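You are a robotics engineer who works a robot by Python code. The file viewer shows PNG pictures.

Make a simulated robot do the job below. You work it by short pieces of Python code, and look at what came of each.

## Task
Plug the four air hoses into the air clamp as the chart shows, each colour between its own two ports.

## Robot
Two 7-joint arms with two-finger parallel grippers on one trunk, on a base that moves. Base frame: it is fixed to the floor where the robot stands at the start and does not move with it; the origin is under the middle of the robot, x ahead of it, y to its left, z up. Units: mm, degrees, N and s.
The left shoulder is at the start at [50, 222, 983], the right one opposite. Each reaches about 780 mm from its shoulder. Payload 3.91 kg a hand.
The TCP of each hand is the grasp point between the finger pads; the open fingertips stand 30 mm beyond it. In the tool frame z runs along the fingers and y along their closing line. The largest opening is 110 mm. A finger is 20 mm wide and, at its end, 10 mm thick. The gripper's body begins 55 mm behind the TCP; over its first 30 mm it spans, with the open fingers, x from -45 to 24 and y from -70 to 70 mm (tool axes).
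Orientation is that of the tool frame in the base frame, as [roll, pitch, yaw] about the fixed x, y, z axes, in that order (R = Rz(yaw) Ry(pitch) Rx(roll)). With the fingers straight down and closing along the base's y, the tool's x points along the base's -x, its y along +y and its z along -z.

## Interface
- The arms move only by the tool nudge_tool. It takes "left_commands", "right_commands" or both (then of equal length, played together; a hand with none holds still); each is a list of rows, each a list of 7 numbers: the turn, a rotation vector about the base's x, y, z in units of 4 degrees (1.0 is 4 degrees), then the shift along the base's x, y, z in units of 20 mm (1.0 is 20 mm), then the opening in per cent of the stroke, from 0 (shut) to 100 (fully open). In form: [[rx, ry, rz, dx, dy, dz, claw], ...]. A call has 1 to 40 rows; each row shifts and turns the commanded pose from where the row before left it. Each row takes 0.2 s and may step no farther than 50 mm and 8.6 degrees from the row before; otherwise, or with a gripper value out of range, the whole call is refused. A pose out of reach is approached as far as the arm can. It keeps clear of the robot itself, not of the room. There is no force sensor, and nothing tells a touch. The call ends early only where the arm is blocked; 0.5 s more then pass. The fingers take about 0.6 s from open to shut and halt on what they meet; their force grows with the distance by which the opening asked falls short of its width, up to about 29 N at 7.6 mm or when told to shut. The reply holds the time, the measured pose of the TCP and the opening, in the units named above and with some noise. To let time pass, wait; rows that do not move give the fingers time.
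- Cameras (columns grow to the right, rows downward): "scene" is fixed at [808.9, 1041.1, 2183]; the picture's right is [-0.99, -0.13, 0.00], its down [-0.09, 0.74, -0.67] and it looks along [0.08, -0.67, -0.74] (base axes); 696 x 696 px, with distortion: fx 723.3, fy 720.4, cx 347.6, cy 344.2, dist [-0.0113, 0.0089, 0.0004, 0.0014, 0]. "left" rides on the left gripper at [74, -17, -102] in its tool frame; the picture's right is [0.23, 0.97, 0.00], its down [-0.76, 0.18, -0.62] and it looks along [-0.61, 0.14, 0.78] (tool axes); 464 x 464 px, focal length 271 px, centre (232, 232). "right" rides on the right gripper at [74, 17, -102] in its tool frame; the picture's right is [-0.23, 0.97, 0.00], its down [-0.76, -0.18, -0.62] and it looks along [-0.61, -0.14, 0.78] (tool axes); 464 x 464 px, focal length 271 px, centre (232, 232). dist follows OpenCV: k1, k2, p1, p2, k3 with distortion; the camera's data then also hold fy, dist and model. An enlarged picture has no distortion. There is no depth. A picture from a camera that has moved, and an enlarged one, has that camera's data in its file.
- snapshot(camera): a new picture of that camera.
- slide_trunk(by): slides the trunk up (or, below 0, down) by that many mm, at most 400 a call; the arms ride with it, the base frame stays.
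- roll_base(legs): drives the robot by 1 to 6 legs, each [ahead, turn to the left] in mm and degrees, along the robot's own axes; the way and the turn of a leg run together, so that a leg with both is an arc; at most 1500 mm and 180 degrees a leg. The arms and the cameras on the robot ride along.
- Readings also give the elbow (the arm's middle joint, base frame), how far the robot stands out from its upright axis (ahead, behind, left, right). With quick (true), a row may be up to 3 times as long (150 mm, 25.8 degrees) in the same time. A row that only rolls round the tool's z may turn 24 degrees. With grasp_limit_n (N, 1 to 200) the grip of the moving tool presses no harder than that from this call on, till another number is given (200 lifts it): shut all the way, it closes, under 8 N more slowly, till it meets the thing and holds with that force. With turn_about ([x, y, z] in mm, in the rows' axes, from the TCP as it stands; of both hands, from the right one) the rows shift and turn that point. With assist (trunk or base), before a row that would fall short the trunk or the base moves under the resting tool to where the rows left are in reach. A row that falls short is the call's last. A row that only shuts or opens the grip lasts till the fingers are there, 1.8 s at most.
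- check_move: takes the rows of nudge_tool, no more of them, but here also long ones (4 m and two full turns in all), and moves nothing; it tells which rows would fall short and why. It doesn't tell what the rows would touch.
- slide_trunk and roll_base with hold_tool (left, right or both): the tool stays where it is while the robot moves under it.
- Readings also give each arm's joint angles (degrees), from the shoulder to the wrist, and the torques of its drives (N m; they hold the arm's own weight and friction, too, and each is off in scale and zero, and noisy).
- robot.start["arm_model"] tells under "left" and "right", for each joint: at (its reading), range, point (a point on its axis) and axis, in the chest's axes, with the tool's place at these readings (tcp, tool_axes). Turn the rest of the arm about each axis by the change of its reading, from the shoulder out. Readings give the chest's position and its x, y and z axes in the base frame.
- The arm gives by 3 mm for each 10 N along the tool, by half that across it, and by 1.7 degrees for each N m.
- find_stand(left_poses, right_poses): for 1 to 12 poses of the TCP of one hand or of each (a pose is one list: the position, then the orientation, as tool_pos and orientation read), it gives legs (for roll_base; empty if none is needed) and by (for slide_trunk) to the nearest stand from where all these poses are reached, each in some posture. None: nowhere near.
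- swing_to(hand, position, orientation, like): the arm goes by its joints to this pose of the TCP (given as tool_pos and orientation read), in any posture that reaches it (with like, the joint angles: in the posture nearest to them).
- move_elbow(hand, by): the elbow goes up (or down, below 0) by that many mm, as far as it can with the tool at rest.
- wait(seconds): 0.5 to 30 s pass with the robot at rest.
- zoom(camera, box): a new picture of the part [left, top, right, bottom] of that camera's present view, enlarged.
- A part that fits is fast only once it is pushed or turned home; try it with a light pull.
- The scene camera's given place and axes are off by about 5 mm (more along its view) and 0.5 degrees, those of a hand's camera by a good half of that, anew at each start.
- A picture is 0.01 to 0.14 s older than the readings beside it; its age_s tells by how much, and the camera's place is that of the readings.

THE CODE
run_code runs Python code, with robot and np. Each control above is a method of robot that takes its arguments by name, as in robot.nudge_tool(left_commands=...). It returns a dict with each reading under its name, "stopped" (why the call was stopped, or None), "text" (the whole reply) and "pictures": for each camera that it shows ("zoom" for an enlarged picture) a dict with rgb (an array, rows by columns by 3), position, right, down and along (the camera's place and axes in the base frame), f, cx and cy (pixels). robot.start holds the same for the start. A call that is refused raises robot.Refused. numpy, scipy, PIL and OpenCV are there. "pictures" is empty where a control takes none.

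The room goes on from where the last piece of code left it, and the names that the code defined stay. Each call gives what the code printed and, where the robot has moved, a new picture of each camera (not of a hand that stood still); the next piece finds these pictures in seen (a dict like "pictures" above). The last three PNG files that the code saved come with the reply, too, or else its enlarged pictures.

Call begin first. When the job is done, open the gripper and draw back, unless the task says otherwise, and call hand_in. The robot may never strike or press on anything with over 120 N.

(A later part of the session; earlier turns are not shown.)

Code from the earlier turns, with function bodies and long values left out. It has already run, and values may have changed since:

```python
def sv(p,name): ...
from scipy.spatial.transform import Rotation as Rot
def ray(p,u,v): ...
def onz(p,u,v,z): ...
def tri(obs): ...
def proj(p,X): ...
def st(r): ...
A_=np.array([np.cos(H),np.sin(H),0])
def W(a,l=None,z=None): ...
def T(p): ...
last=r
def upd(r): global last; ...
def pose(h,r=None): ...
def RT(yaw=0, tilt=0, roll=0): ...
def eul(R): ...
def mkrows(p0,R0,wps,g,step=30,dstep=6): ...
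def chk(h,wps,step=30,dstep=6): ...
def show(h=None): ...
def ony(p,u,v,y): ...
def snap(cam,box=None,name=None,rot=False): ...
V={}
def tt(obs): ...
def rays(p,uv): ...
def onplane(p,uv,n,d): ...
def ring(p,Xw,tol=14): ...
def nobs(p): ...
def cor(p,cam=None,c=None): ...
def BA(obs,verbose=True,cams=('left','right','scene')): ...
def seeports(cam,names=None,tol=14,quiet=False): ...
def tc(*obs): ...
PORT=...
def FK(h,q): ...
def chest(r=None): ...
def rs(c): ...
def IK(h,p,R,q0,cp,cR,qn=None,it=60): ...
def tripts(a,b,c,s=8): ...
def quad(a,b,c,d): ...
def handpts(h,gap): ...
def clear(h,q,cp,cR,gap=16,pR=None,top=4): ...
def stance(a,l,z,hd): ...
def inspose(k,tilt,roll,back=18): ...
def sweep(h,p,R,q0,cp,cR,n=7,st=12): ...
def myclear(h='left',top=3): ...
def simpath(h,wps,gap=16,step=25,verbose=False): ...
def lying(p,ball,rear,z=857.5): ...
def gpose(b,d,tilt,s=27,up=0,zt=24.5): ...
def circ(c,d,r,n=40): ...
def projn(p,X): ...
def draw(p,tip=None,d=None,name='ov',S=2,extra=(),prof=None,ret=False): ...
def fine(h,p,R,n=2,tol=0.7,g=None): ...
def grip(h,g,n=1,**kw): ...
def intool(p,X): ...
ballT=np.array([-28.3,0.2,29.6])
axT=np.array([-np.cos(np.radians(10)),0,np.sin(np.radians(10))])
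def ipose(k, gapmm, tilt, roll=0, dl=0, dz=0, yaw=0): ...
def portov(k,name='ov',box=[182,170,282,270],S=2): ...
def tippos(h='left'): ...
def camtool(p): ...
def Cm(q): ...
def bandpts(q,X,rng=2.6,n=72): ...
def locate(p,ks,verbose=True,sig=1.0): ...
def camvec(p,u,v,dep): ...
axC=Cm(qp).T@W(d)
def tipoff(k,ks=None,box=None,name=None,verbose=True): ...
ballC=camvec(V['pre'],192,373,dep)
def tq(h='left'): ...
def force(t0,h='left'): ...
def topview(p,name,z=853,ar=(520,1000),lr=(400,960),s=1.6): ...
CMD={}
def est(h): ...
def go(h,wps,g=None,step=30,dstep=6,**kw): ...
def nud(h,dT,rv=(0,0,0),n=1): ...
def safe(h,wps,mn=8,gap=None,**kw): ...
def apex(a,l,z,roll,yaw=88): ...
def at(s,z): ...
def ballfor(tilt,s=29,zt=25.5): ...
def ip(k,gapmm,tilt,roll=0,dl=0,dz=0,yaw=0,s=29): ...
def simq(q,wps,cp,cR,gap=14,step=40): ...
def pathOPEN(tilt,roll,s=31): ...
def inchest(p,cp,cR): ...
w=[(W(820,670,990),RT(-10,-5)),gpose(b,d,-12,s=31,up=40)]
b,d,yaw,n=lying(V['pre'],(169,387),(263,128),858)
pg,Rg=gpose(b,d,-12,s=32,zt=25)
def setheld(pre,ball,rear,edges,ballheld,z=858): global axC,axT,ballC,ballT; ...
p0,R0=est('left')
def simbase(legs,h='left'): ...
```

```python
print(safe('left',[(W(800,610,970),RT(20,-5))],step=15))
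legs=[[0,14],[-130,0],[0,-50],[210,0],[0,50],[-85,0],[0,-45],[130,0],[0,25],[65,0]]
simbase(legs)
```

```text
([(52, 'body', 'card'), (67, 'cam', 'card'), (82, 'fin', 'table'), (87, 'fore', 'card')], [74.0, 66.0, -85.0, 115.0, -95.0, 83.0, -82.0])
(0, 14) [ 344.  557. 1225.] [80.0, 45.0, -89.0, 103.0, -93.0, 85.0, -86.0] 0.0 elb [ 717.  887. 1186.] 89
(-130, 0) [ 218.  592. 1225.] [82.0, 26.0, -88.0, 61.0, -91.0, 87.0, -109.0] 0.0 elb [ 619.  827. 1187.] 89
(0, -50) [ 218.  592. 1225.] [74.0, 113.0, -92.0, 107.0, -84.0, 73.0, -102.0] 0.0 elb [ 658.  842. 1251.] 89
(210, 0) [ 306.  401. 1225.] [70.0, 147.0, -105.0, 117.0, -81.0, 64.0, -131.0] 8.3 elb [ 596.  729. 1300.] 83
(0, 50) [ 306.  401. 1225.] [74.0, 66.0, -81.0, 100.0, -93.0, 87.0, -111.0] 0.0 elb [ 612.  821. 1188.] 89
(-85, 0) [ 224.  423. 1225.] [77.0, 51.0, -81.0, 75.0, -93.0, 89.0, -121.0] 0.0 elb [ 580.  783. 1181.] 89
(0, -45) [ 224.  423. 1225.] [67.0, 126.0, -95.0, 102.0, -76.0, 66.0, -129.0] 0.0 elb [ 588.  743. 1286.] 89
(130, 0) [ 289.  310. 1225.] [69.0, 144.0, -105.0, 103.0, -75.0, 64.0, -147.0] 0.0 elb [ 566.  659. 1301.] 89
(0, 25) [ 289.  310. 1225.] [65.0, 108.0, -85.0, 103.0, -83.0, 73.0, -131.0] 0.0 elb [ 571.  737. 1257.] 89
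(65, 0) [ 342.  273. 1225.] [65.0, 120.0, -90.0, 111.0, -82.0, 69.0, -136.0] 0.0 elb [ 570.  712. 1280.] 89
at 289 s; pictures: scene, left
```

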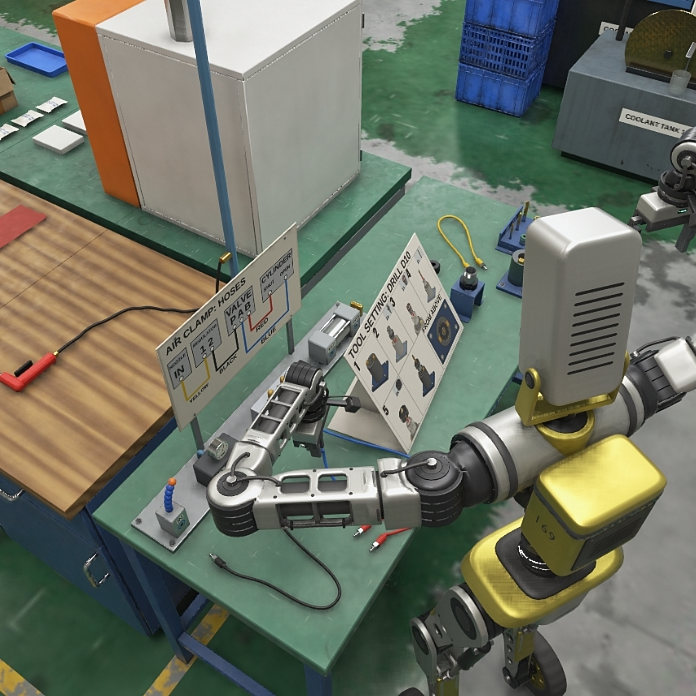

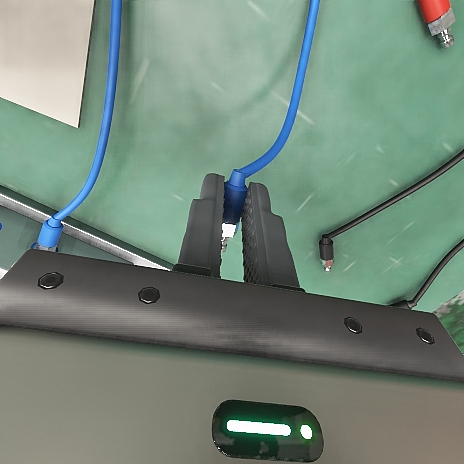

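```python
def hdg(): return last['robot x, y, heading'][2]+25
def leg(ah,tu,hold='left'):
    kw={'hold_tool':hold} if hold else {}
    p0=pose('left')[0]
    r=upd(robot.roll_base(legs=[[float(ah),float(tu)]],**kw));CMD.clear()
    print((round(ah),round(tu)),'chest',T(last['chest position']).round(),'hd',round(hdg(),1),'tool',T(pose('left')[0]).round(),'elb',T(last['left_elbow']).round(),np.round(last['left_joint angles']).tolist())
    if r.get('stopped') or (hold and np.linalg.norm(pose('left')[0]-p0)>20): print(r['text']);raise RuntimeError('base')
leg(0,-8-hdg());leg(-125,0);leg(0,-58-hdg());leg(170,0)
```

```text
(0, 21) chest [ 344.  557. 1225.] hd -8.0 tool [800. 611. 972.] elb [ 697.  879. 1178.] [80.0, 33.0, -88.0, 95.0, -94.0, 87.0, -90.0]
(-125, 0) chest [ 222.  576. 1225.] hd -8.3 tool [801. 611. 972.] elb [ 596.  798. 1185.] [82.0, 14.0, -87.0, 50.0, -92.0, 88.0, -116.0]
(0, -50) chest [ 222.  576. 1224.] hd -57.9 tool [801. 607. 971.] elb [ 664.  845. 1242.] [69.0, 103.0, -86.0, 105.0, -84.0, 75.0, -102.0]
(170, 0) chest [ 312.  432. 1226.] hd -57.9 tool [800. 610. 972.] elb [ 623.  781. 1296.] [68.0, 134.0, -98.0, 122.0, -84.0, 64.0, -118.0]
at 308 s; pictures: scene, right
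```

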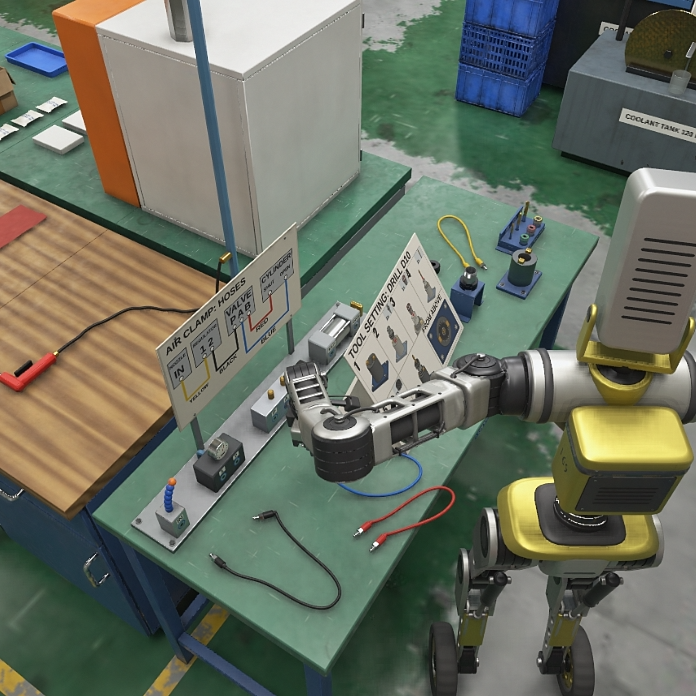

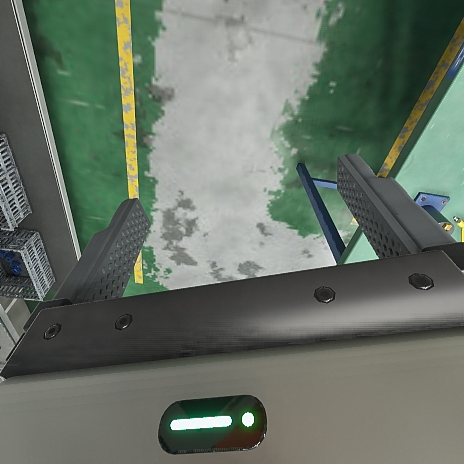

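```python
leg(0,-5-hdg());leg(-110,0);leg(0,-57-hdg());leg(175,0);leg(0,-35-hdg())
print(T(last['chest position']))
leg((352-T(last['chest position'])[0])/np.cos(np.radians(35)),0)
show();print(myclear())
```

```text
(0, 53) chest [ 312.  432. 1223.] hd -5.4 tool [802. 609. 970.] elb [ 622.  820. 1174.] [77.0, 44.0, -83.0, 90.0, -94.0, 90.0, -110.0]
(-110, 0) chest [ 202.  442. 1222.] hd -5.2 tool [804. 608. 970.] elb [ 561.  733. 1179.] [80.0, 24.0, -83.0, 47.0, -95.0, 90.0, -132.0]
(0, -52) chest [ 202.  442. 1222.] hd -56.5 tool [802. 614. 971.] elb [ 589.  760. 1266.] [67.0, 116.0, -90.0, 97.0, -78.0, 71.0, -126.0]
(175, 0) chest [ 300.  297. 1225.] hd -56.6 tool [802. 615. 971.] elb [ 569.  662. 1301.] [69.0, 141.0, -104.0, 103.0, -76.0, 65.0, -148.0]
(0, 22) chest [ 299.  296. 1226.] hd -34.8 tool [799. 617. 970.] elb [ 568.  728. 1260.] [66.0, 110.0, -87.0, 103.0, -82.0, 73.0, -134.0]
[ 299.42  296.08 1225.9 ]
(64, 0) chest [ 353.  260. 1226.] hd -34.7 tool [800. 618. 969.] elb [ 567.  704. 1283.] [64.0, 121.0, -91.0, 110.0, -82.0, 68.0, -139.0]
left T [799.62 618.04 969.4 ] z [-0.093, -0.025, -0.995] x [-0.934, -0.345, 0.096] gap 12.6 elb [ 567.31  703.57 1283.2 ] q [64.4, 120.8, -91.1, 109.9, -81.5, 68.2, -138.8]
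right T [ 338.26 -160.59 1350.1 ] z [-0.001, 0.006, -1.0] x [-0.722, 0.692, 0.005] gap 110.1 elb [  89.61 -111.25 1402.3 ] q [23.7, 128.0, 17.0, 105.7, -38.8, 114.9, -145.5]
chest [ 353.32  259.54 1225.6 ] base [429.5, 86.2, -59.7] t 337.2
[(60, 'body', 'card'), (73, 'cam', 'card'), (88, 'fin', 'table')]
at 337 s; pictures: scene, right, left
```

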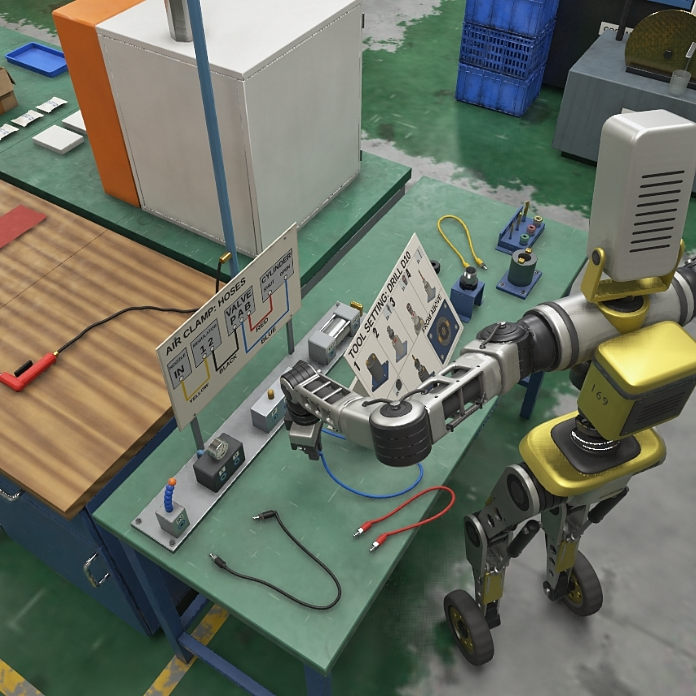

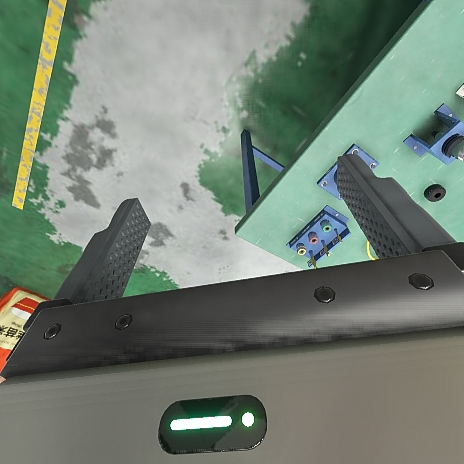

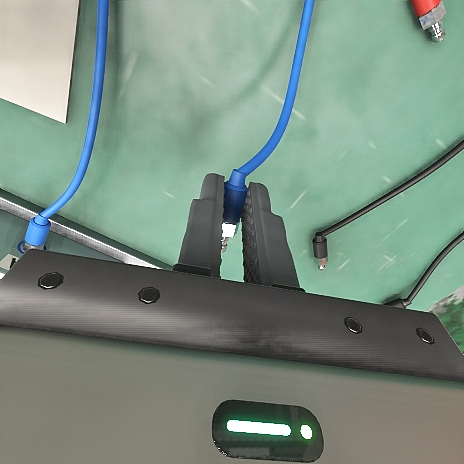

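```python
def ipose(k,gapmm,tilt,roll=0,dl=0,dz=0,yaw=0):
    R=RT(yaw,tilt,roll);return W(PORT[k]+np.array([-gapmm-3.5,dl,dz]))-R@ballT,R
print(safe('left',[ipose('P',25,-12,0,dz=30,dl=45)],step=15));show('left')
print(seeports('left'))
p=snap('left',[60,130,330,400][:2]+[260,330]);q,dl=locate(p,['P'],sig=5)
PORT0={k:v.copy() for k,v in PORT.items()}
```

```text
([(45, 'body', 'gauge'), (48, 'fin', 'valve'), (56, 'fore', 'chart'), (58, 'body', 'knobs')], [65.0, 99.0, -87.0, 84.0, -80.0, 80.0, -163.0])
left T [892.72 604.85 948.7 ] z [-0.206, -0.002, -0.979] x [-0.979, -0.002, 0.206] gap 12.6 elb [ 673.81  673.24 1237.8 ] q [63.3, 98.5, -85.9, 83.7, -79.5, 79.5, -162.3]
chest [ 351.83  260.83 1226.4 ] base [429.4, 86.4, -59.7] t 339.5
[('1', [740.6, 894.2], 10.02, 0.12), ('2', [695.9, 894.0], 9.99, 0.11), ('P', [561.4, 894.0], 9.77, 0.09), ('B', [472.2, 895.4], 9.03, 0.06)]
[('1', [740.6, 894.2], 10.02, 0.12), ('2', [695.9, 894.0], 9.99, 0.11), ('P', [561.4, 894.0], 9.77, 0.09), ('B', [472.2, 895.4], 9.03, 0.06)]
loc [-1.48  1.35  1.56] {'P': 72} rms 0.041
at 339 s; pictures: scene, left, 509_zoom.png, 510_zoom.png, 511_zoom.png
```

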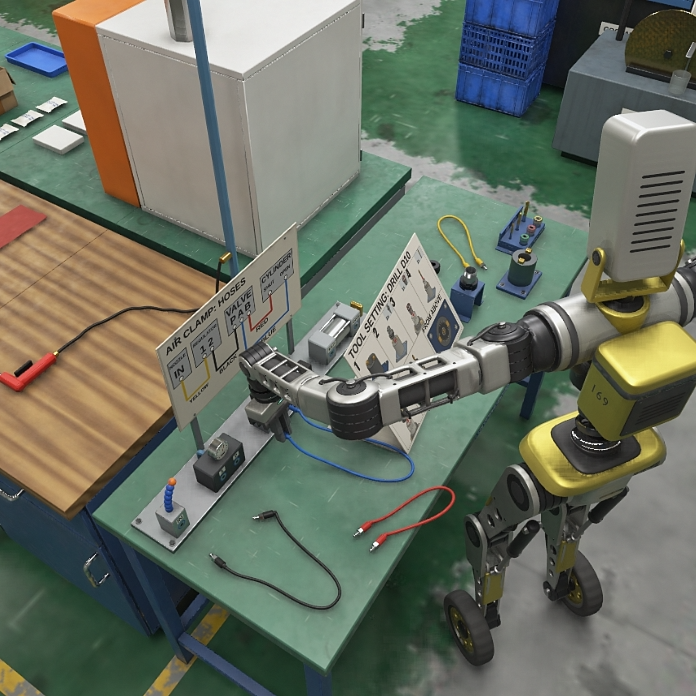

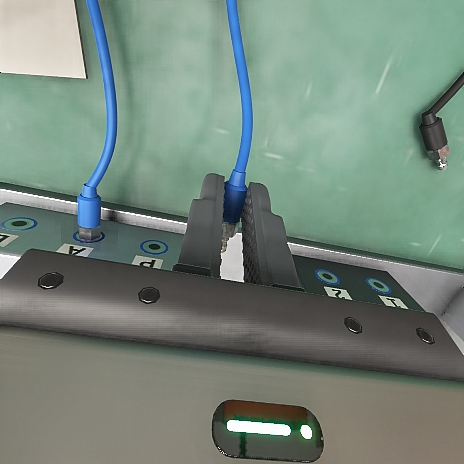

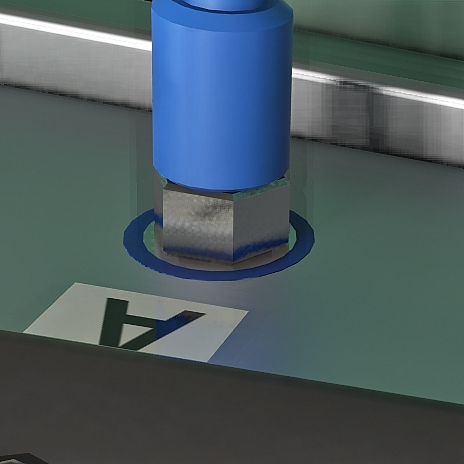

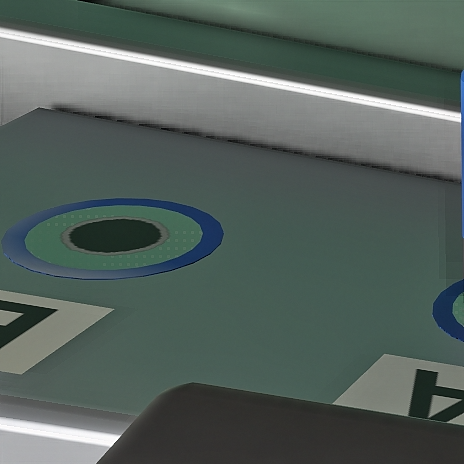

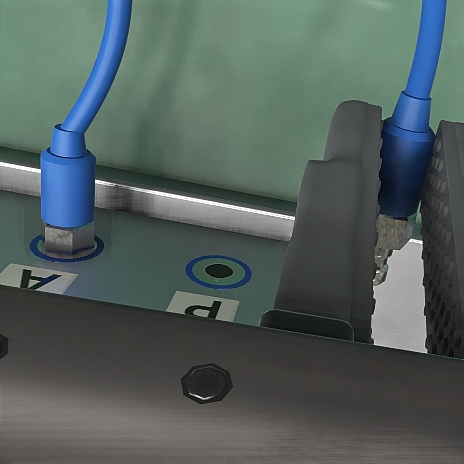

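```python
for roll in (0,-8,-15):
    w=[ipose('P',8,-12,roll,dz=24),ipose('B',7,-12,roll,dz=24,dl=15),ipose('B',6,-12,roll,dz=5,dl=-40),ipose('SHUT',6,-12,roll),ipose('OPEN',6,-12,roll),ipose('OPEN',-13,-12,roll)]
    print(roll)
    for i in range(1,len(w)+1): print('  ',i,simpath('left',w[:i],13))
```

```text
0
   1 ([(30, 'fin', 'valve'), (38, 'fin', 'knobs'), (39, 'fore', 'chart'), (47, 'body', 'knobs')], [64.0, 92.0, -84.0, 83.0, -81.0, 81.0, -156.0])
   2 ([(29, 'fin', 'valve'), (35, 'cam', 'card'), (37, 'fin', 'knobs'), (37, 'fore', 'card')], [66.0, 86.0, -83.0, 88.0, -84.0, 83.0, -144.0])
   3 ([(11, 'fore', 'card'), (23, 'fin', 'valve'), (32, 'body', 'knobs'), (35, 'cam', 'card')], [65.0, 78.0, -83.0, 88.0, -86.0, 81.0, -137.0])
   4 ([(-7, 'fore', 'card'), (21, 'fin', 'cyl'), (23, 'fin', 'valve'), (25, 'cam', 'card')], [68.0, 65.0, -83.0, 86.0, -89.0, 83.0, -126.0])
   5 ([(-16, 'fore', 'card'), (-9, 'upper', 'card'), (10, 'cam', 'card'), (21, 'fin', 'cyl')], [71.0, 47.0, -83.0, 75.0, -90.0, 86.0, -118.0])
   6 ([(-16, 'fore', 'card'), (-9, 'upper', 'card'), (3, 'fin', 'cyl'), (10, 'cam', 'card')], [72.0, 45.0, -83.0, 69.0, -90.0, 86.0, -122.0])
-8
   1 ([(29, 'fin', 'valve'), (39, 'fin', 'knobs'), (39, 'fore', 'chart'), (49, 'body', 'gauge')], [64.0, 94.0, -86.0, 80.0, -72.0, 78.0, -165.0])
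   2 ([(28, 'fin', 'valve'), (36, 'cam', 'card'), (37, 'fin', 'knobs'), (38, 'fore', 'chart')], [66.0, 88.0, -84.0, 87.0, -76.0, 78.0, -152.0])
   3 ([(20, 'fore', 'card'), (22, 'fin', 'valve'), (23, 'body', 'knobs'), (33, 'fin', 'knobs')], [65.0, 82.0, -85.0, 88.0, -79.0, 75.0, -144.0])
   4 ([(-4, 'fore', 'card'), (21, 'fin', 'cyl'), (22, 'body', 'knobs'), (22, 'fin', 'valve')], [68.0, 69.0, -84.0, 87.0, -82.0, 76.0, -131.0])
   5 ([(-12, 'fore', 'card'), (-3, 'upper', 'card'), (11, 'cam', 'card'), (21, 'fin', 'cyl')], [71.0, 52.0, -85.0, 79.0, -85.0, 77.0, -122.0])
   6 ([(-12, 'fore', 'card'), (-4, 'upper', 'card'), (3, 'fin', 'cyl'), (11, 'cam', 'card')], [71.0, 50.0, -84.0, 73.0, -84.0, 79.0, -126.0])
-15
   1 ([(28, 'fin', 'valve'), (39, 'fin', 'knobs'), (39, 'fore', 'chart'), (44, 'body', 'gauge')], [65.0, 95.0, -89.0, 76.0, -64.0, 76.0, -172.0])
   2 ([(27, 'fin', 'valve'), (36, 'body', 'knobs'), (36, 'fin', 'knobs'), (38, 'fore', 'chart')], [66.0, 90.0, -86.0, 84.0, -68.0, 74.0, -159.0])
   3 ([(16, 'body', 'knobs'), (21, 'fin', 'valve'), (28, 'fore', 'card'), (29, 'body', 'valve')], [66.0, 84.0, -87.0, 86.0, -71.0, 71.0, -152.0])
   4 ([(-3, 'fore', 'card'), (16, 'body', 'knobs'), (20, 'fin', 'cyl'), (21, 'fin', 'valve')], [68.0, 72.0, -86.0, 87.0, -76.0, 70.0, -138.0])
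   5 ([(-10, 'fore', 'card'), (5, 'upper', 'card'), (14, 'cam', 'card'), (16, 'body', 'knobs')], [71.0, 56.0, -87.0, 81.0, -80.0, 70.0, -127.0])
   6 ([(-10, 'fore', 'card'), (1, 'fin', 'cyl'), (1, 'upper', 'card'), (14, 'cam', 'card')], [71.0, 54.0, -86.0, 75.0, -79.0, 72.0, -130.0])
at 339 s; pictures: none, as the robot has not moved
```

```python
roll=-8
print(safe('left',[ipose('P',8,-12,roll,dz=24),ipose('B',7,-12,roll,dz=24,dl=15),ipose('B',6,-12,roll,dz=8,dl=-25)],step=12,dstep=3));show('left')
r=upd(robot.move_elbow(hand='left',by=40));print(r['text'][:200]);show('left');print(myclear())
```

```text
([(23, 'fin', 'valve'), (25, 'body', 'knobs'), (26, 'fore', 'card'), (33, 'fin', 'knobs')], [65.0, 83.0, -85.0, 87.0, -78.0, 76.0, -146.0])
left T [910.47 448.94 924.5 ] z [-0.206, -0.133, -0.969] x [-0.978, 0.027, 0.204] gap 12.6 elb [ 724.87  629.52 1202.7 ] q [63.2, 83.6, -82.5, 87.8, -78.3, 75.7, -145.8]
chest [ 351.92  260.87 1226.4 ] base [429.4, 86.4, -59.7] t 343.4
t: 345.6
left_tool_pos: [1015.0, 22.7, 923.6]
left_orientation: [-171.8, -11.9, 153.4]
left_finger_gap: 12.6
left_joint angles: [111.8, 81.2, -137.9, 87.6, -70.5, 69.2, -148.1]
left_joint torques: [12
left T [910.31 449.53 923.6 ] z [-0.208, -0.137, -0.969] x [-0.978, 0.027, 0.206] gap 12.6 elb [ 735.05  620.7  1229.8 ] q [111.8, 81.2, -137.9, 87.6, -70.5, 69.2, -148.1]
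chest [ 352.59  260.63 1224.9 ] base [429.4, 86.4, -59.7] t 345.6
[(24, 'body', 'knobs'), (24, 'fin', 'valve'), (33, 'fore', 'card')]
at 346 s; pictures: scene, left
```

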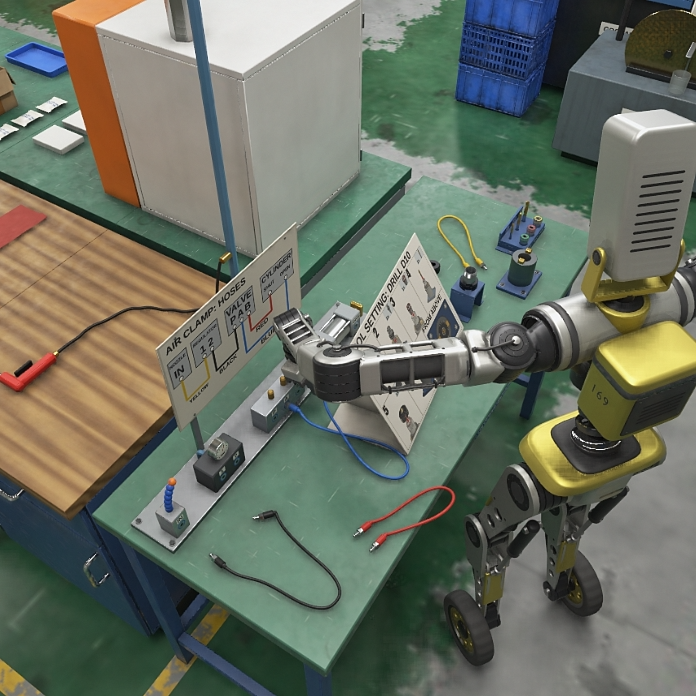

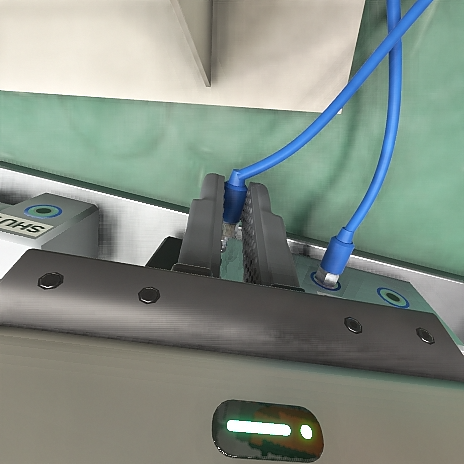

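```python
w=[ipose('SHUT',6,-12,roll,dl=40,dz=3),ipose('SHUT',6,-12,roll),ipose('OPEN',5,-14,roll,dl=40),ipose('OPEN',4,-14,roll)]
for i in range(1,len(w)+1): print('  ',i,simpath('left',w[:i],13))
print(safe('left',w[:1],step=10,dstep=3));show('left');print(myclear());print(seeports('left'))
print(safe('left',[ipose('SHUT',6,-13,roll,dl=-45)],step=10,dstep=3));show('left');print(myclear());print(seeports('left'))
```

```text
1 ([(23, 'fin', 'cyl'), (23, 'fin', 'valve'), (24, 'body', 'knobs'), (27, 'fore', 'card')], [108.0, 70.0, -137.0, 88.0, -66.0, 63.0, -140.0])
   2 ([(21, 'fin', 'cyl'), (23, 'fin', 'valve'), (24, 'body', 'knobs'), (27, 'cam', 'card')], [105.0, 63.0, -136.0, 87.0, -64.0, 60.0, -136.0])
   3 ([(18, 'fin', 'cyl'), (21, 'cam', 'card'), (23, 'fin', 'valve'), (24, 'body', 'knobs')], [101.0, 52.0, -132.0, 81.0, -58.0, 61.0, -133.0])
   4 ([(16, 'cam', 'card'), (17, 'fin', 'cyl'), (23, 'fin', 'valve'), (24, 'body', 'knobs')], [99.0, 45.0, -130.0, 76.0, -55.0, 61.0, -131.0])
([(23, 'fin', 'cyl'), (23, 'fin', 'valve'), (24, 'body', 'knobs'), (27, 'fore', 'card')], [108.0, 70.0, -137.0, 88.0, -66.0, 63.0, -140.0])
left T [910.52 375.26 921.5 ] z [-0.21, -0.139, -0.968] x [-0.978, 0.027, 0.208] gap 12.6 elb [ 763.48  588.83 1225.3 ] q [99.9, 72.7, -124.8, 88.8, -70.7, 67.4, -138.1]
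chest [ 351.1   260.27 1219.9 ] base [429.4, 86.4, -59.7] t 348.2
[(20, 'fore', 'card'), (23, 'fin', 'cyl'), (30, 'cam', 'card')]
[]
[]
([(20, 'fin', 'cyl'), (22, 'cam', 'card'), (22, 'fore', 'card'), (31, 'body', 'cyl')], [97.0, 59.0, -123.0, 84.0, -66.0, 65.0, -131.0])
left T [912.13 290.39 916.9 ] z [-0.222, -0.137, -0.965] x [-0.975, 0.032, 0.22] gap 12.6 elb [ 799.17  522.94 1228.4 ] q [94.7, 59.0, -120.9, 83.7, -67.4, 64.9, -131.1]
chest [ 352.99  260.71 1222.9 ] base [429.4, 86.4, -59.7] t 350.9
[(19, 'fin', 'cyl'), (23, 'cam', 'card'), (24, 'fore', 'card')]
[]
[]
at 351 s; pictures: scene, left, 522_zoom.png, 527_zoom.png, 528_zoom.png
```

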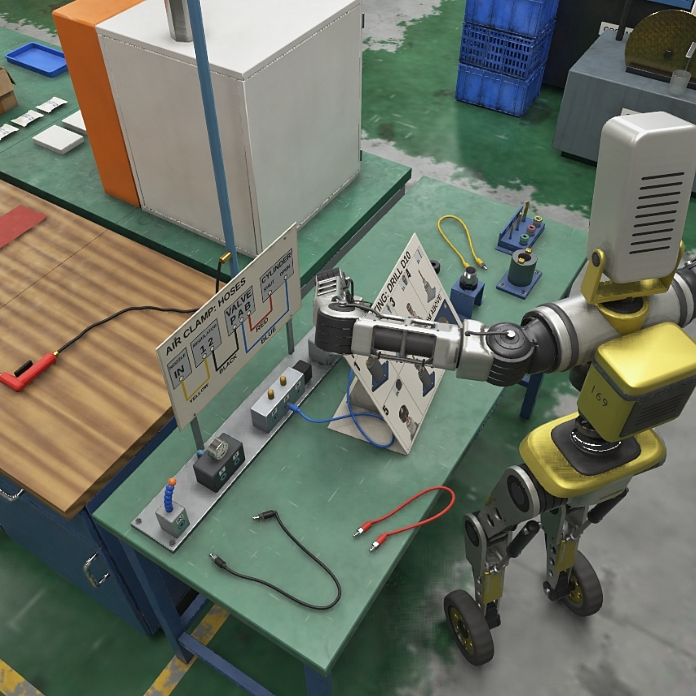

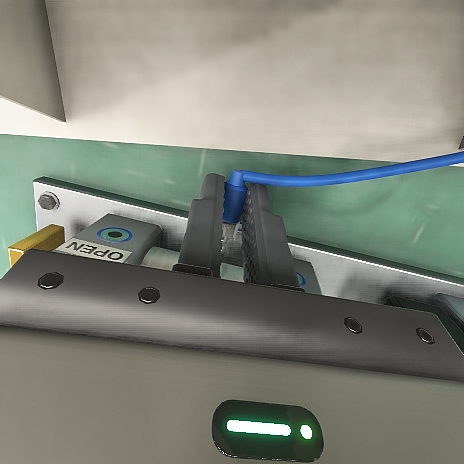

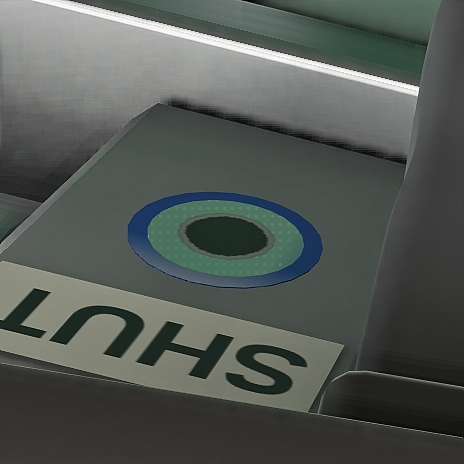

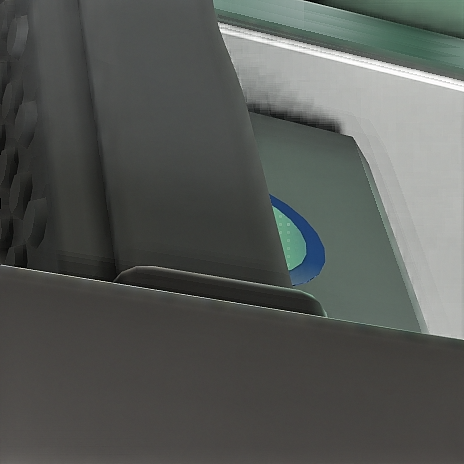

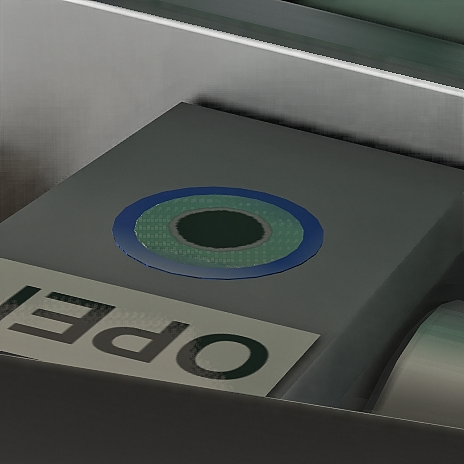

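```python
def meas(k,n=1,sig=3):
    p=cor(snap('left'));u,v=proj(p,W(PORT[k]));u=np.clip(u,40,424)
    z=snap('left',[round(u-39),round(v-39),round(u+39),round(v+39)]);q,dl=locate(z,[k],sig=sig)
    return None if dl is None else PORT[k]-dl
ms=[meas('OPEN')]
r=upd(robot.move_elbow(hand='left',by=30));upd(robot.wait(seconds=0.5));show('left');print(myclear())
ms.append(meas('OPEN'))
print(safe('left',[ipose('OPEN',5,-14,roll,dl=42)],step=8,dstep=3));ms.append(meas('OPEN'));show('left');print(myclear())
print(np.array(ms))
```

```text
loc [-1.09  2.2   1.84] {'OPEN': 54} rms 0.044
left T [912.18 290.3  917.  ] z [-0.222, -0.137, -0.965] x [-0.975, 0.032, 0.22] gap 12.6 elb [ 798.79  509.08 1250.6 ] q [104.9, 55.1, -136.6, 84.0, -58.3, 59.4, -134.4]
chest [ 352.03  261.36 1218.5 ] base [429.4, 86.4, -59.7] t 352.3
[(19, 'fin', 'cyl'), (23, 'cam', 'card'), (30, 'body', 'cyl')]
loc [-1.08  2.3   1.74] {'OPEN': 54} rms 0.031
([(18, 'fin', 'cyl'), (21, 'cam', 'card'), (30, 'body', 'cyl'), (32, 'fore', 'card')], [103.0, 51.0, -135.0, 81.0, -56.0, 60.0, -134.0])
loc [-1.91  2.4   1.44] {'OPEN': 55} rms 0.043
left T [913.95 268.29 917.2 ] z [-0.243, -0.136, -0.961] x [-0.97, 0.036, 0.24] gap 12.6 elb [ 807.07  487.78 1242.5 ] q [98.5, 52.4, -129.1, 79.7, -59.3, 61.9, -133.4]
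chest [ 352.31  261.93 1226.9 ] base [429.4, 86.4, -59.7] t 353.9
[(17, 'fin', 'cyl'), (23, 'cam', 'card'), (28, 'body', 'cyl')]
[[947.09 221.8  891.16]
 [947.08 221.7  891.26]
 [947.91 221.6  891.56]]
at 354 s; pictures: scene, left, 531_zoom.png, 535_zoom.png, 540_zoom.png
```

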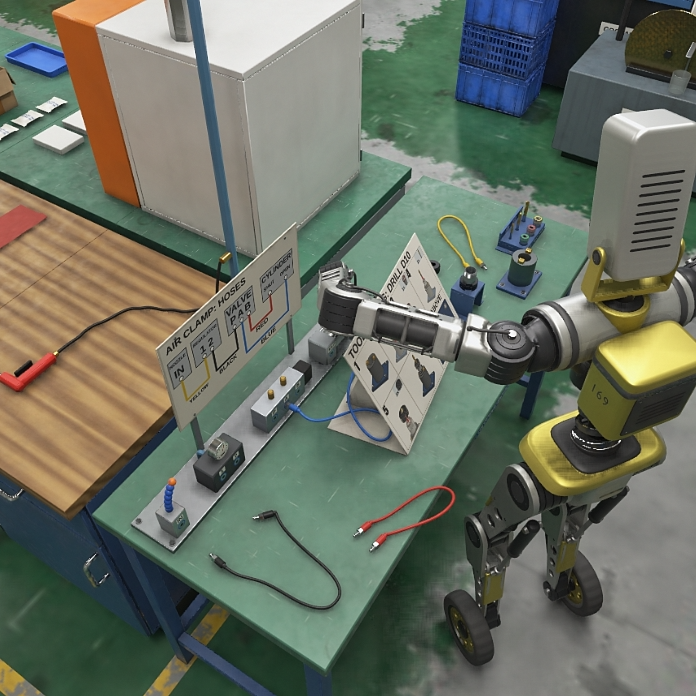

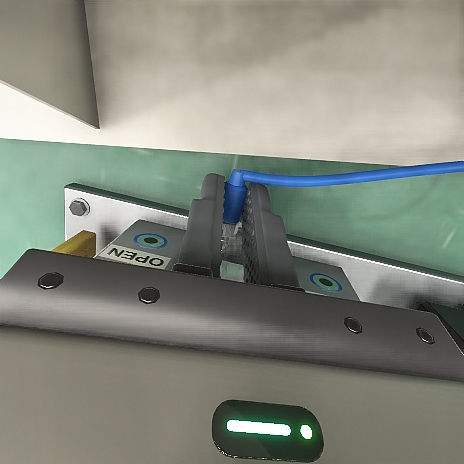

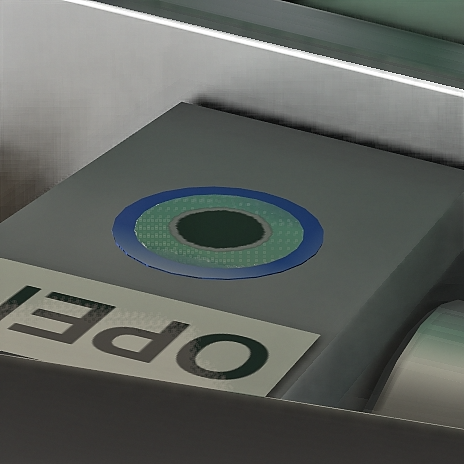

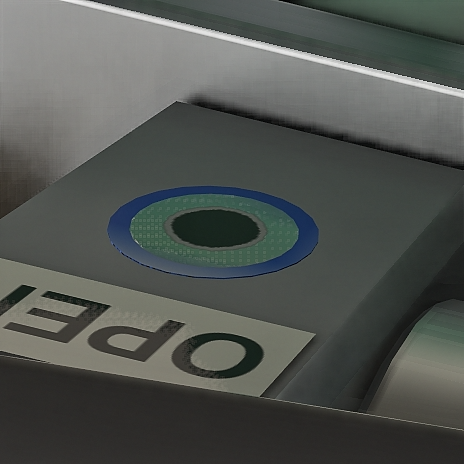

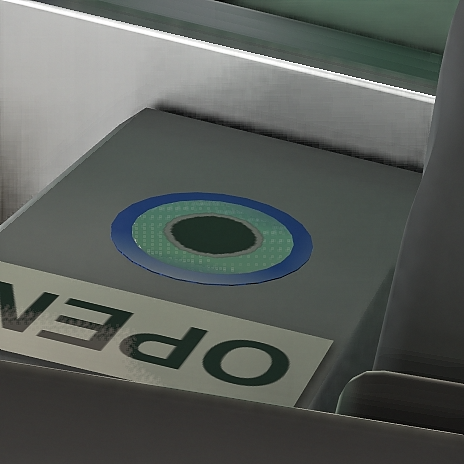

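```python
RB=8.9
mo=meas('OPEN');msh=meas('SHUT');print(mo,msh)
PORT['OPEN']=np.array([946.6,222.2,892.8]);PORT['SHUT']=np.array([946.5,msh[1],892.8])
print(safe('left',[ipose('OPEN',4,-13.5,roll,dl=-6)],step=8,dstep=3));show('left');print(myclear())
def tipoff(k,ks=None,box=None,name=None,verbose=True,sig=1.0):
    p=snap('left',box or [187,190,267,270])
    q,dl=locate(p,ks or [k],verbose,sig=sig);C=Cm(q)
    ball=q['position']+C@ballC;ax=C@axC;tip=ball+3.5*ax
    e=T(tip)-PORT[k]
    if verbose:print('tip-port',e,'axis',T(ax))
    if name:
        p2=p if box is None else snap('left',[187,190,267,270])
        q2=dict(p2);q2['position']=np.array(p2['position'])+(W(dl) if dl is not None else 0)
        X=W(PORT[k]);draw(q2,extra=[(circ(X,A_,10),(255,0,0)),(circ(X,A_,4.2),(255,0,0)),(circ(ball,ax,3.5),(255,255,0)),(circ(tip-ax*0.8,ax,2.2),(255,255,0))],name=name,S=1.5)
    return e,T(ax)
e,ax=tipoff('OPEN',name='ov')
```

```text
loc [-1.06  1.94 -0.07] {'OPEN': 54} rms 0.052
loc [ 0.79  1.74 -1.61] {'SHUT': 53} rms 0.052
[947.06 222.06 893.07] [945.21 331.26 894.61]
([(15, 'cam', 'card'), (17, 'fin', 'cyl'), (27, 'fore', 'card'), (29, 'body', 'cyl')], [97.0, 44.0, -127.0, 75.0, -58.0, 61.0, -130.0])
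left T [912.65 217.59 918.5 ] z [-0.233, -0.134, -0.963] x [-0.973, 0.036, 0.23] gap 12.6 elb [ 814.65  455.68 1233.1 ] q [96.6, 45.4, -125.9, 76.1, -58.9, 62.2, -129.3]
chest [ 352.94  260.35 1222.8 ] base [429.4, 86.4, -59.7] t 356.1
[(13, 'cam', 'card'), (19, 'fin', 'cyl'), (26, 'fore', 'card')]
loc [-0.47  0.68  0.13] {'OPEN': 21} rms 0.051
tip-port [-3.24 -7.07  0.49] axis [ 1.   -0.01 -0.03]
at 356 s; pictures: scene, left, ov.png
```

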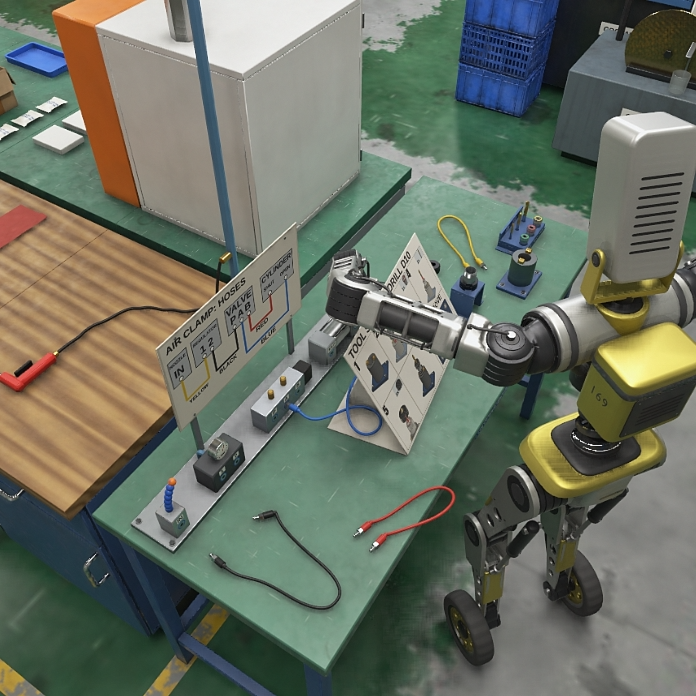

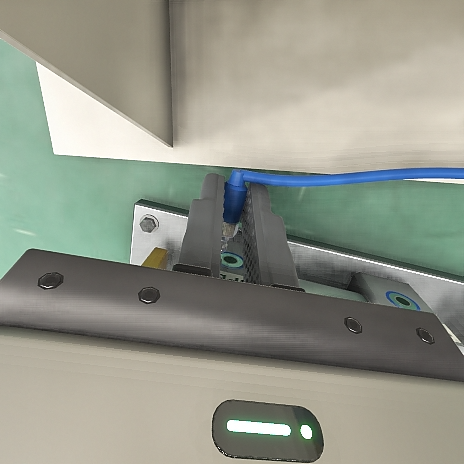

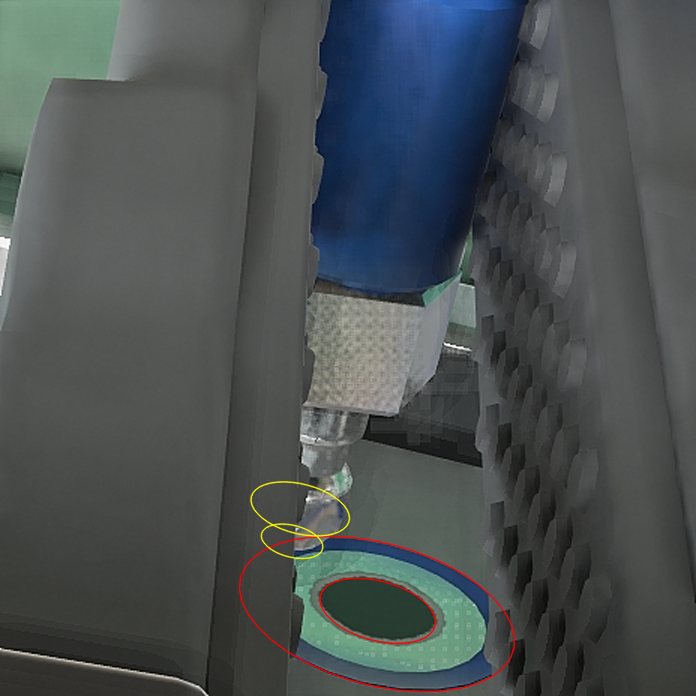

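```python
def square(ax,h='left'):
    rv=np.cross(ax,[1,0,0]);rv=np.degrees(rv);R=Rot.from_rotvec(W(rv),degrees=True).as_matrix()
    r_=pose(h)[1]@ballT;sh=T(r_-R@r_);return rv,sh
rv,sh=square(ax);print(rv,sh)
nud('left',np.array([-e[0]-2,-e[1],-e[2]])+sh,rv,n=2)
e,ax=tipoff('OPEN');nud('left',[-e[0]-1,-e[1],-e[2]]);e,ax=tipoff('OPEN',name='ov0');t0=tq()
for i in range(2):
    nud('left',[3,0,0]);e,ax=tipoff('OPEN',name='ov%d'%(i+1));print('F',force(t0))
```

```text
[ 0.   -1.44  0.41] [-0.63 -0.18 -0.63]
loc [0.14 1.   0.11] {'OPEN': 23} rms 0.021
tip-port [-1.34 -0.07 -0.46] axis [ 1.    0.   -0.01]
loc [-0.25  0.88 -0.04] {'OPEN': 20} rms 0.025
tip-port [-0.79  0.47  1.14] axis [ 1. -0. -0.]
loc [-0.81  0.21 -0.41] {'OPEN': 19} rms 0.024
tip-port [2.47 0.41 0.53] axis [ 1.  0. -0.]
F [-0.07 -0.23  0.09]
loc [-0.79  0.23 -0.37] {'OPEN': 20} rms 0.022
tip-port [3.92 0.44 0.75] axis [ 1.    0.   -0.01]
F [ 2.2  -1.    0.19]
at 360 s; pictures: scene, left, ov0.png, ov1.png, ov2.png
```

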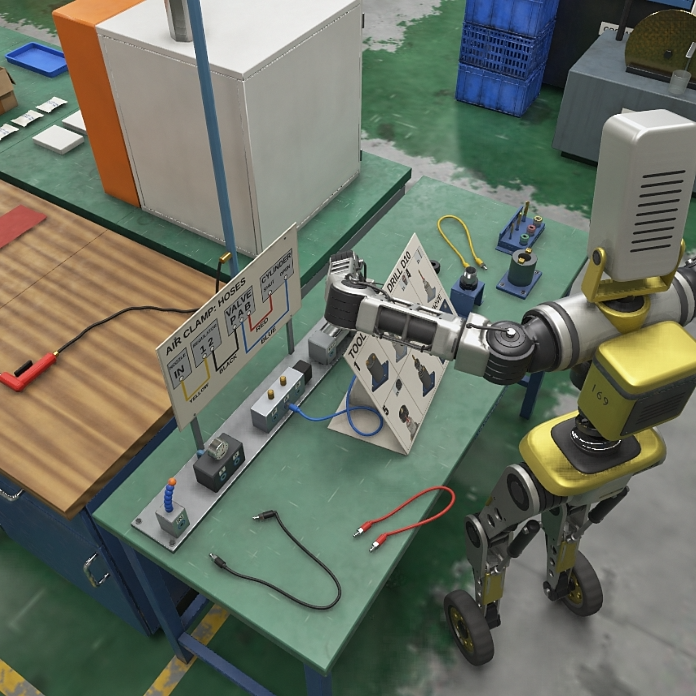

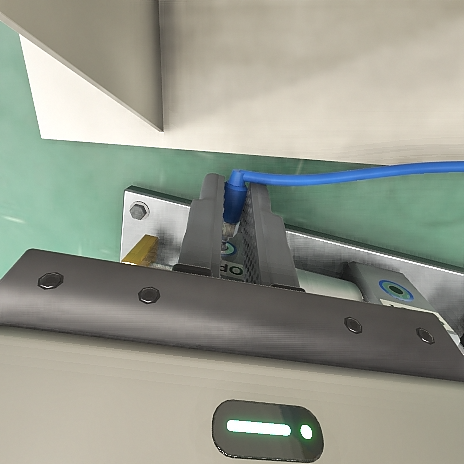

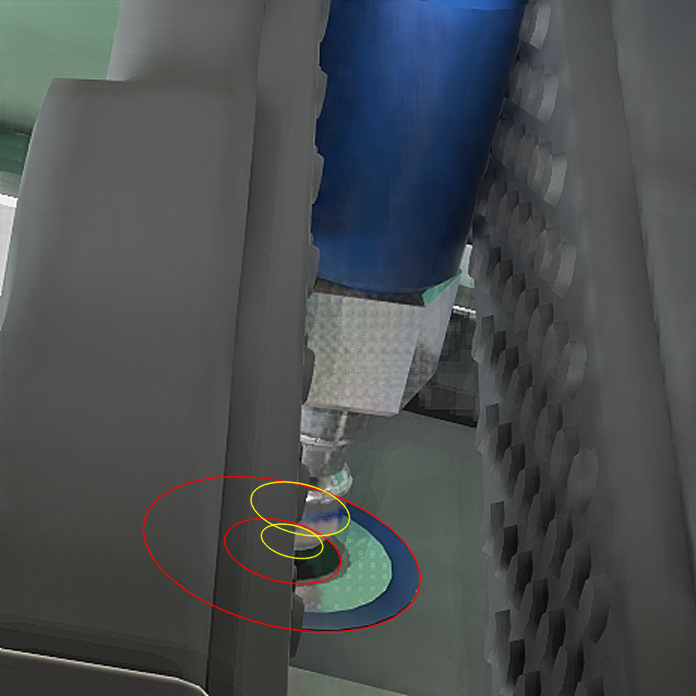

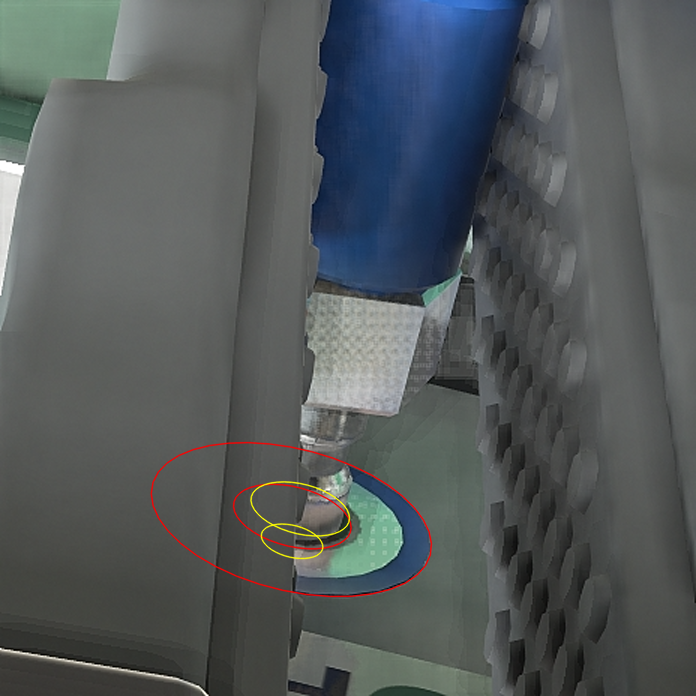

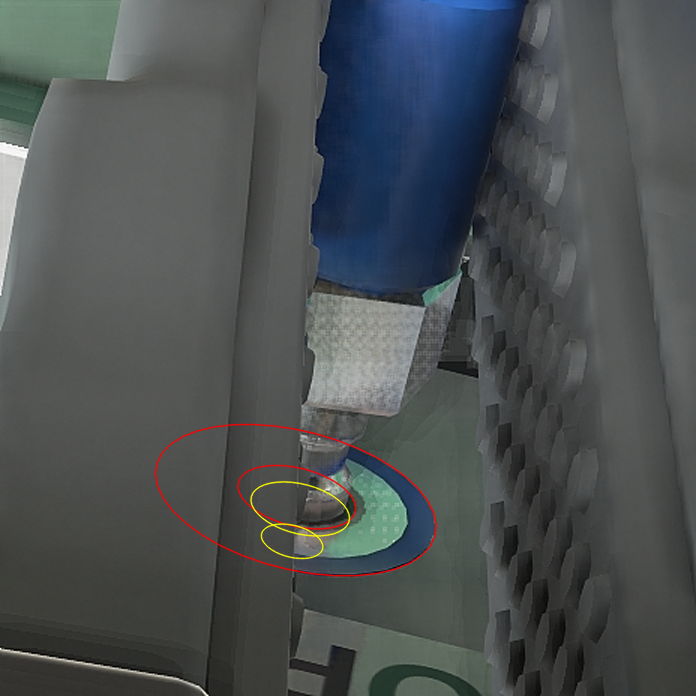

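```python
def push(k,ks=None,box=None,nmax=8,Fmax=30):
    tot=0
    for i in range(nmax):
        nud('left',[3.5,0,0]);tot+=3.5
        e,ax=tipoff(k,ks,box,verbose=False);F=force(t0);print(tot,e,'F',F)
        if F[0]>Fmax or e[0]>12:break
    tipoff(k,ks,box,name='ov',verbose=False)
    return e,F
e,F=push('OPEN')
```

```text
3.5 [ 6.23  0.5  -0.18] F [ 6.39 -0.52 -0.04]
7.0 [8.49 0.47 0.4 ] F [ 8.1  -0.89  0.42]
10.5 [9.66 0.37 0.02] F [12.88 -0.54  1.57]
no ring
14.0 [12.62 -1.13  0.28] F [12.8  -0.15 -0.88]
no ring
at 364 s; pictures: scene, left, ov.png
```

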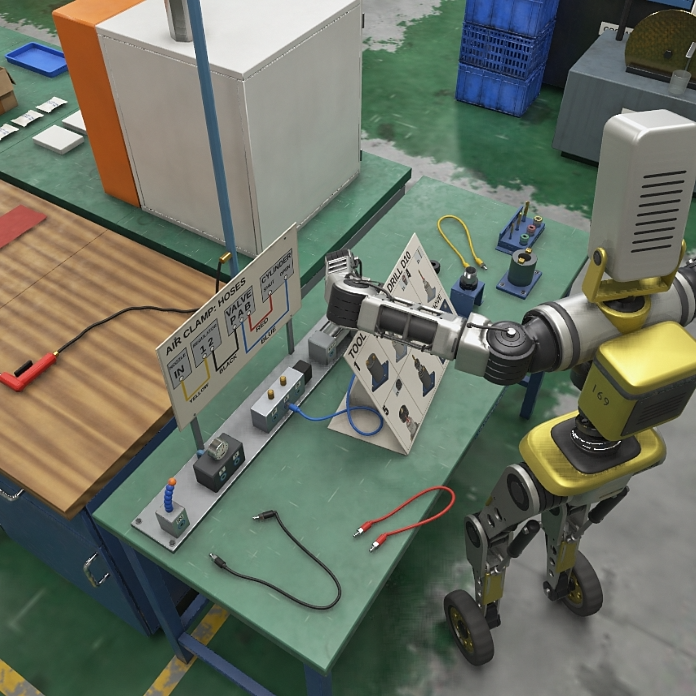

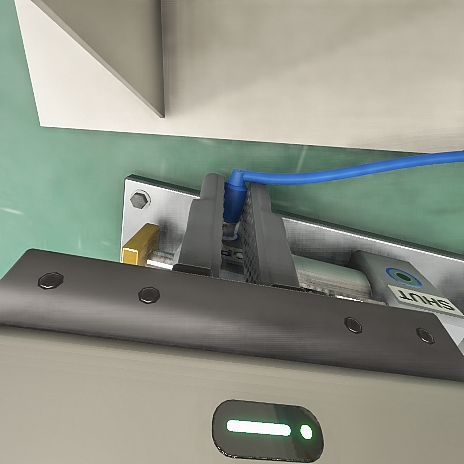

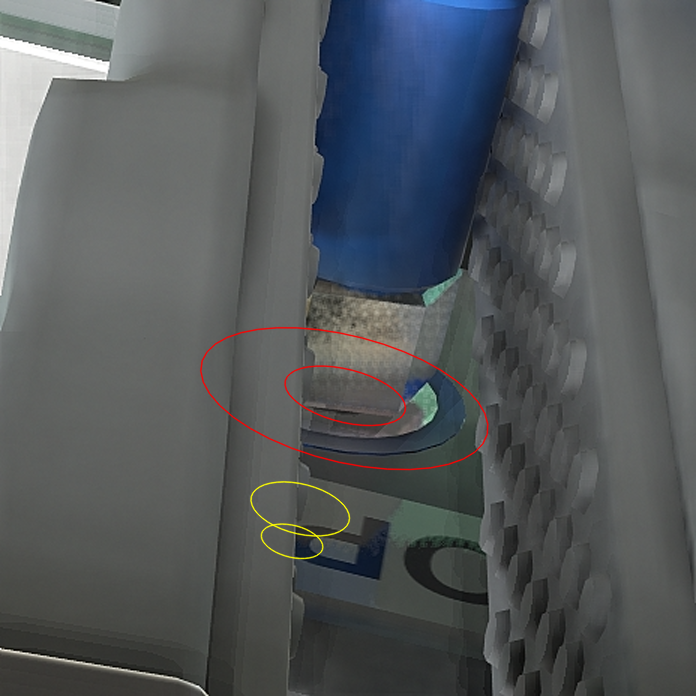

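```python
def test(k,ks,box,seq=(3.5,-5,-5,-4,-2)):
    tot=0
    for dx in seq:
        nud('left',[dx,0,0]);tot+=dx
        e,ax=tipoff(k,ks,box,verbose=False);F=force(t0);print(dx,e,'F',F)
        if F[0]<-8:break
    snap('left',[187,190,267,270],'pulled')
    nud('left',[-F[0]/2.1,0,0]);print('relaxed',force(t0))
test('OPEN',['SHUT'],[365,235,445,315])
```

```text
3.5 [16.32  1.08 -2.15] F [15.98  0.54  1.83]
-5 [15.74  0.43 -1.19] F [ 8.52 -1.73 -0.08]
-5 [16.47  1.27 -2.14] F [-2.55 -1.21  0.31]
-4 [15.74  0.54 -1.23] F [-10.76  -0.13  -0.47]
relaxed [-0.07 -0.44 -0.47]
at 369 s; pictures: scene, pulled.png
```

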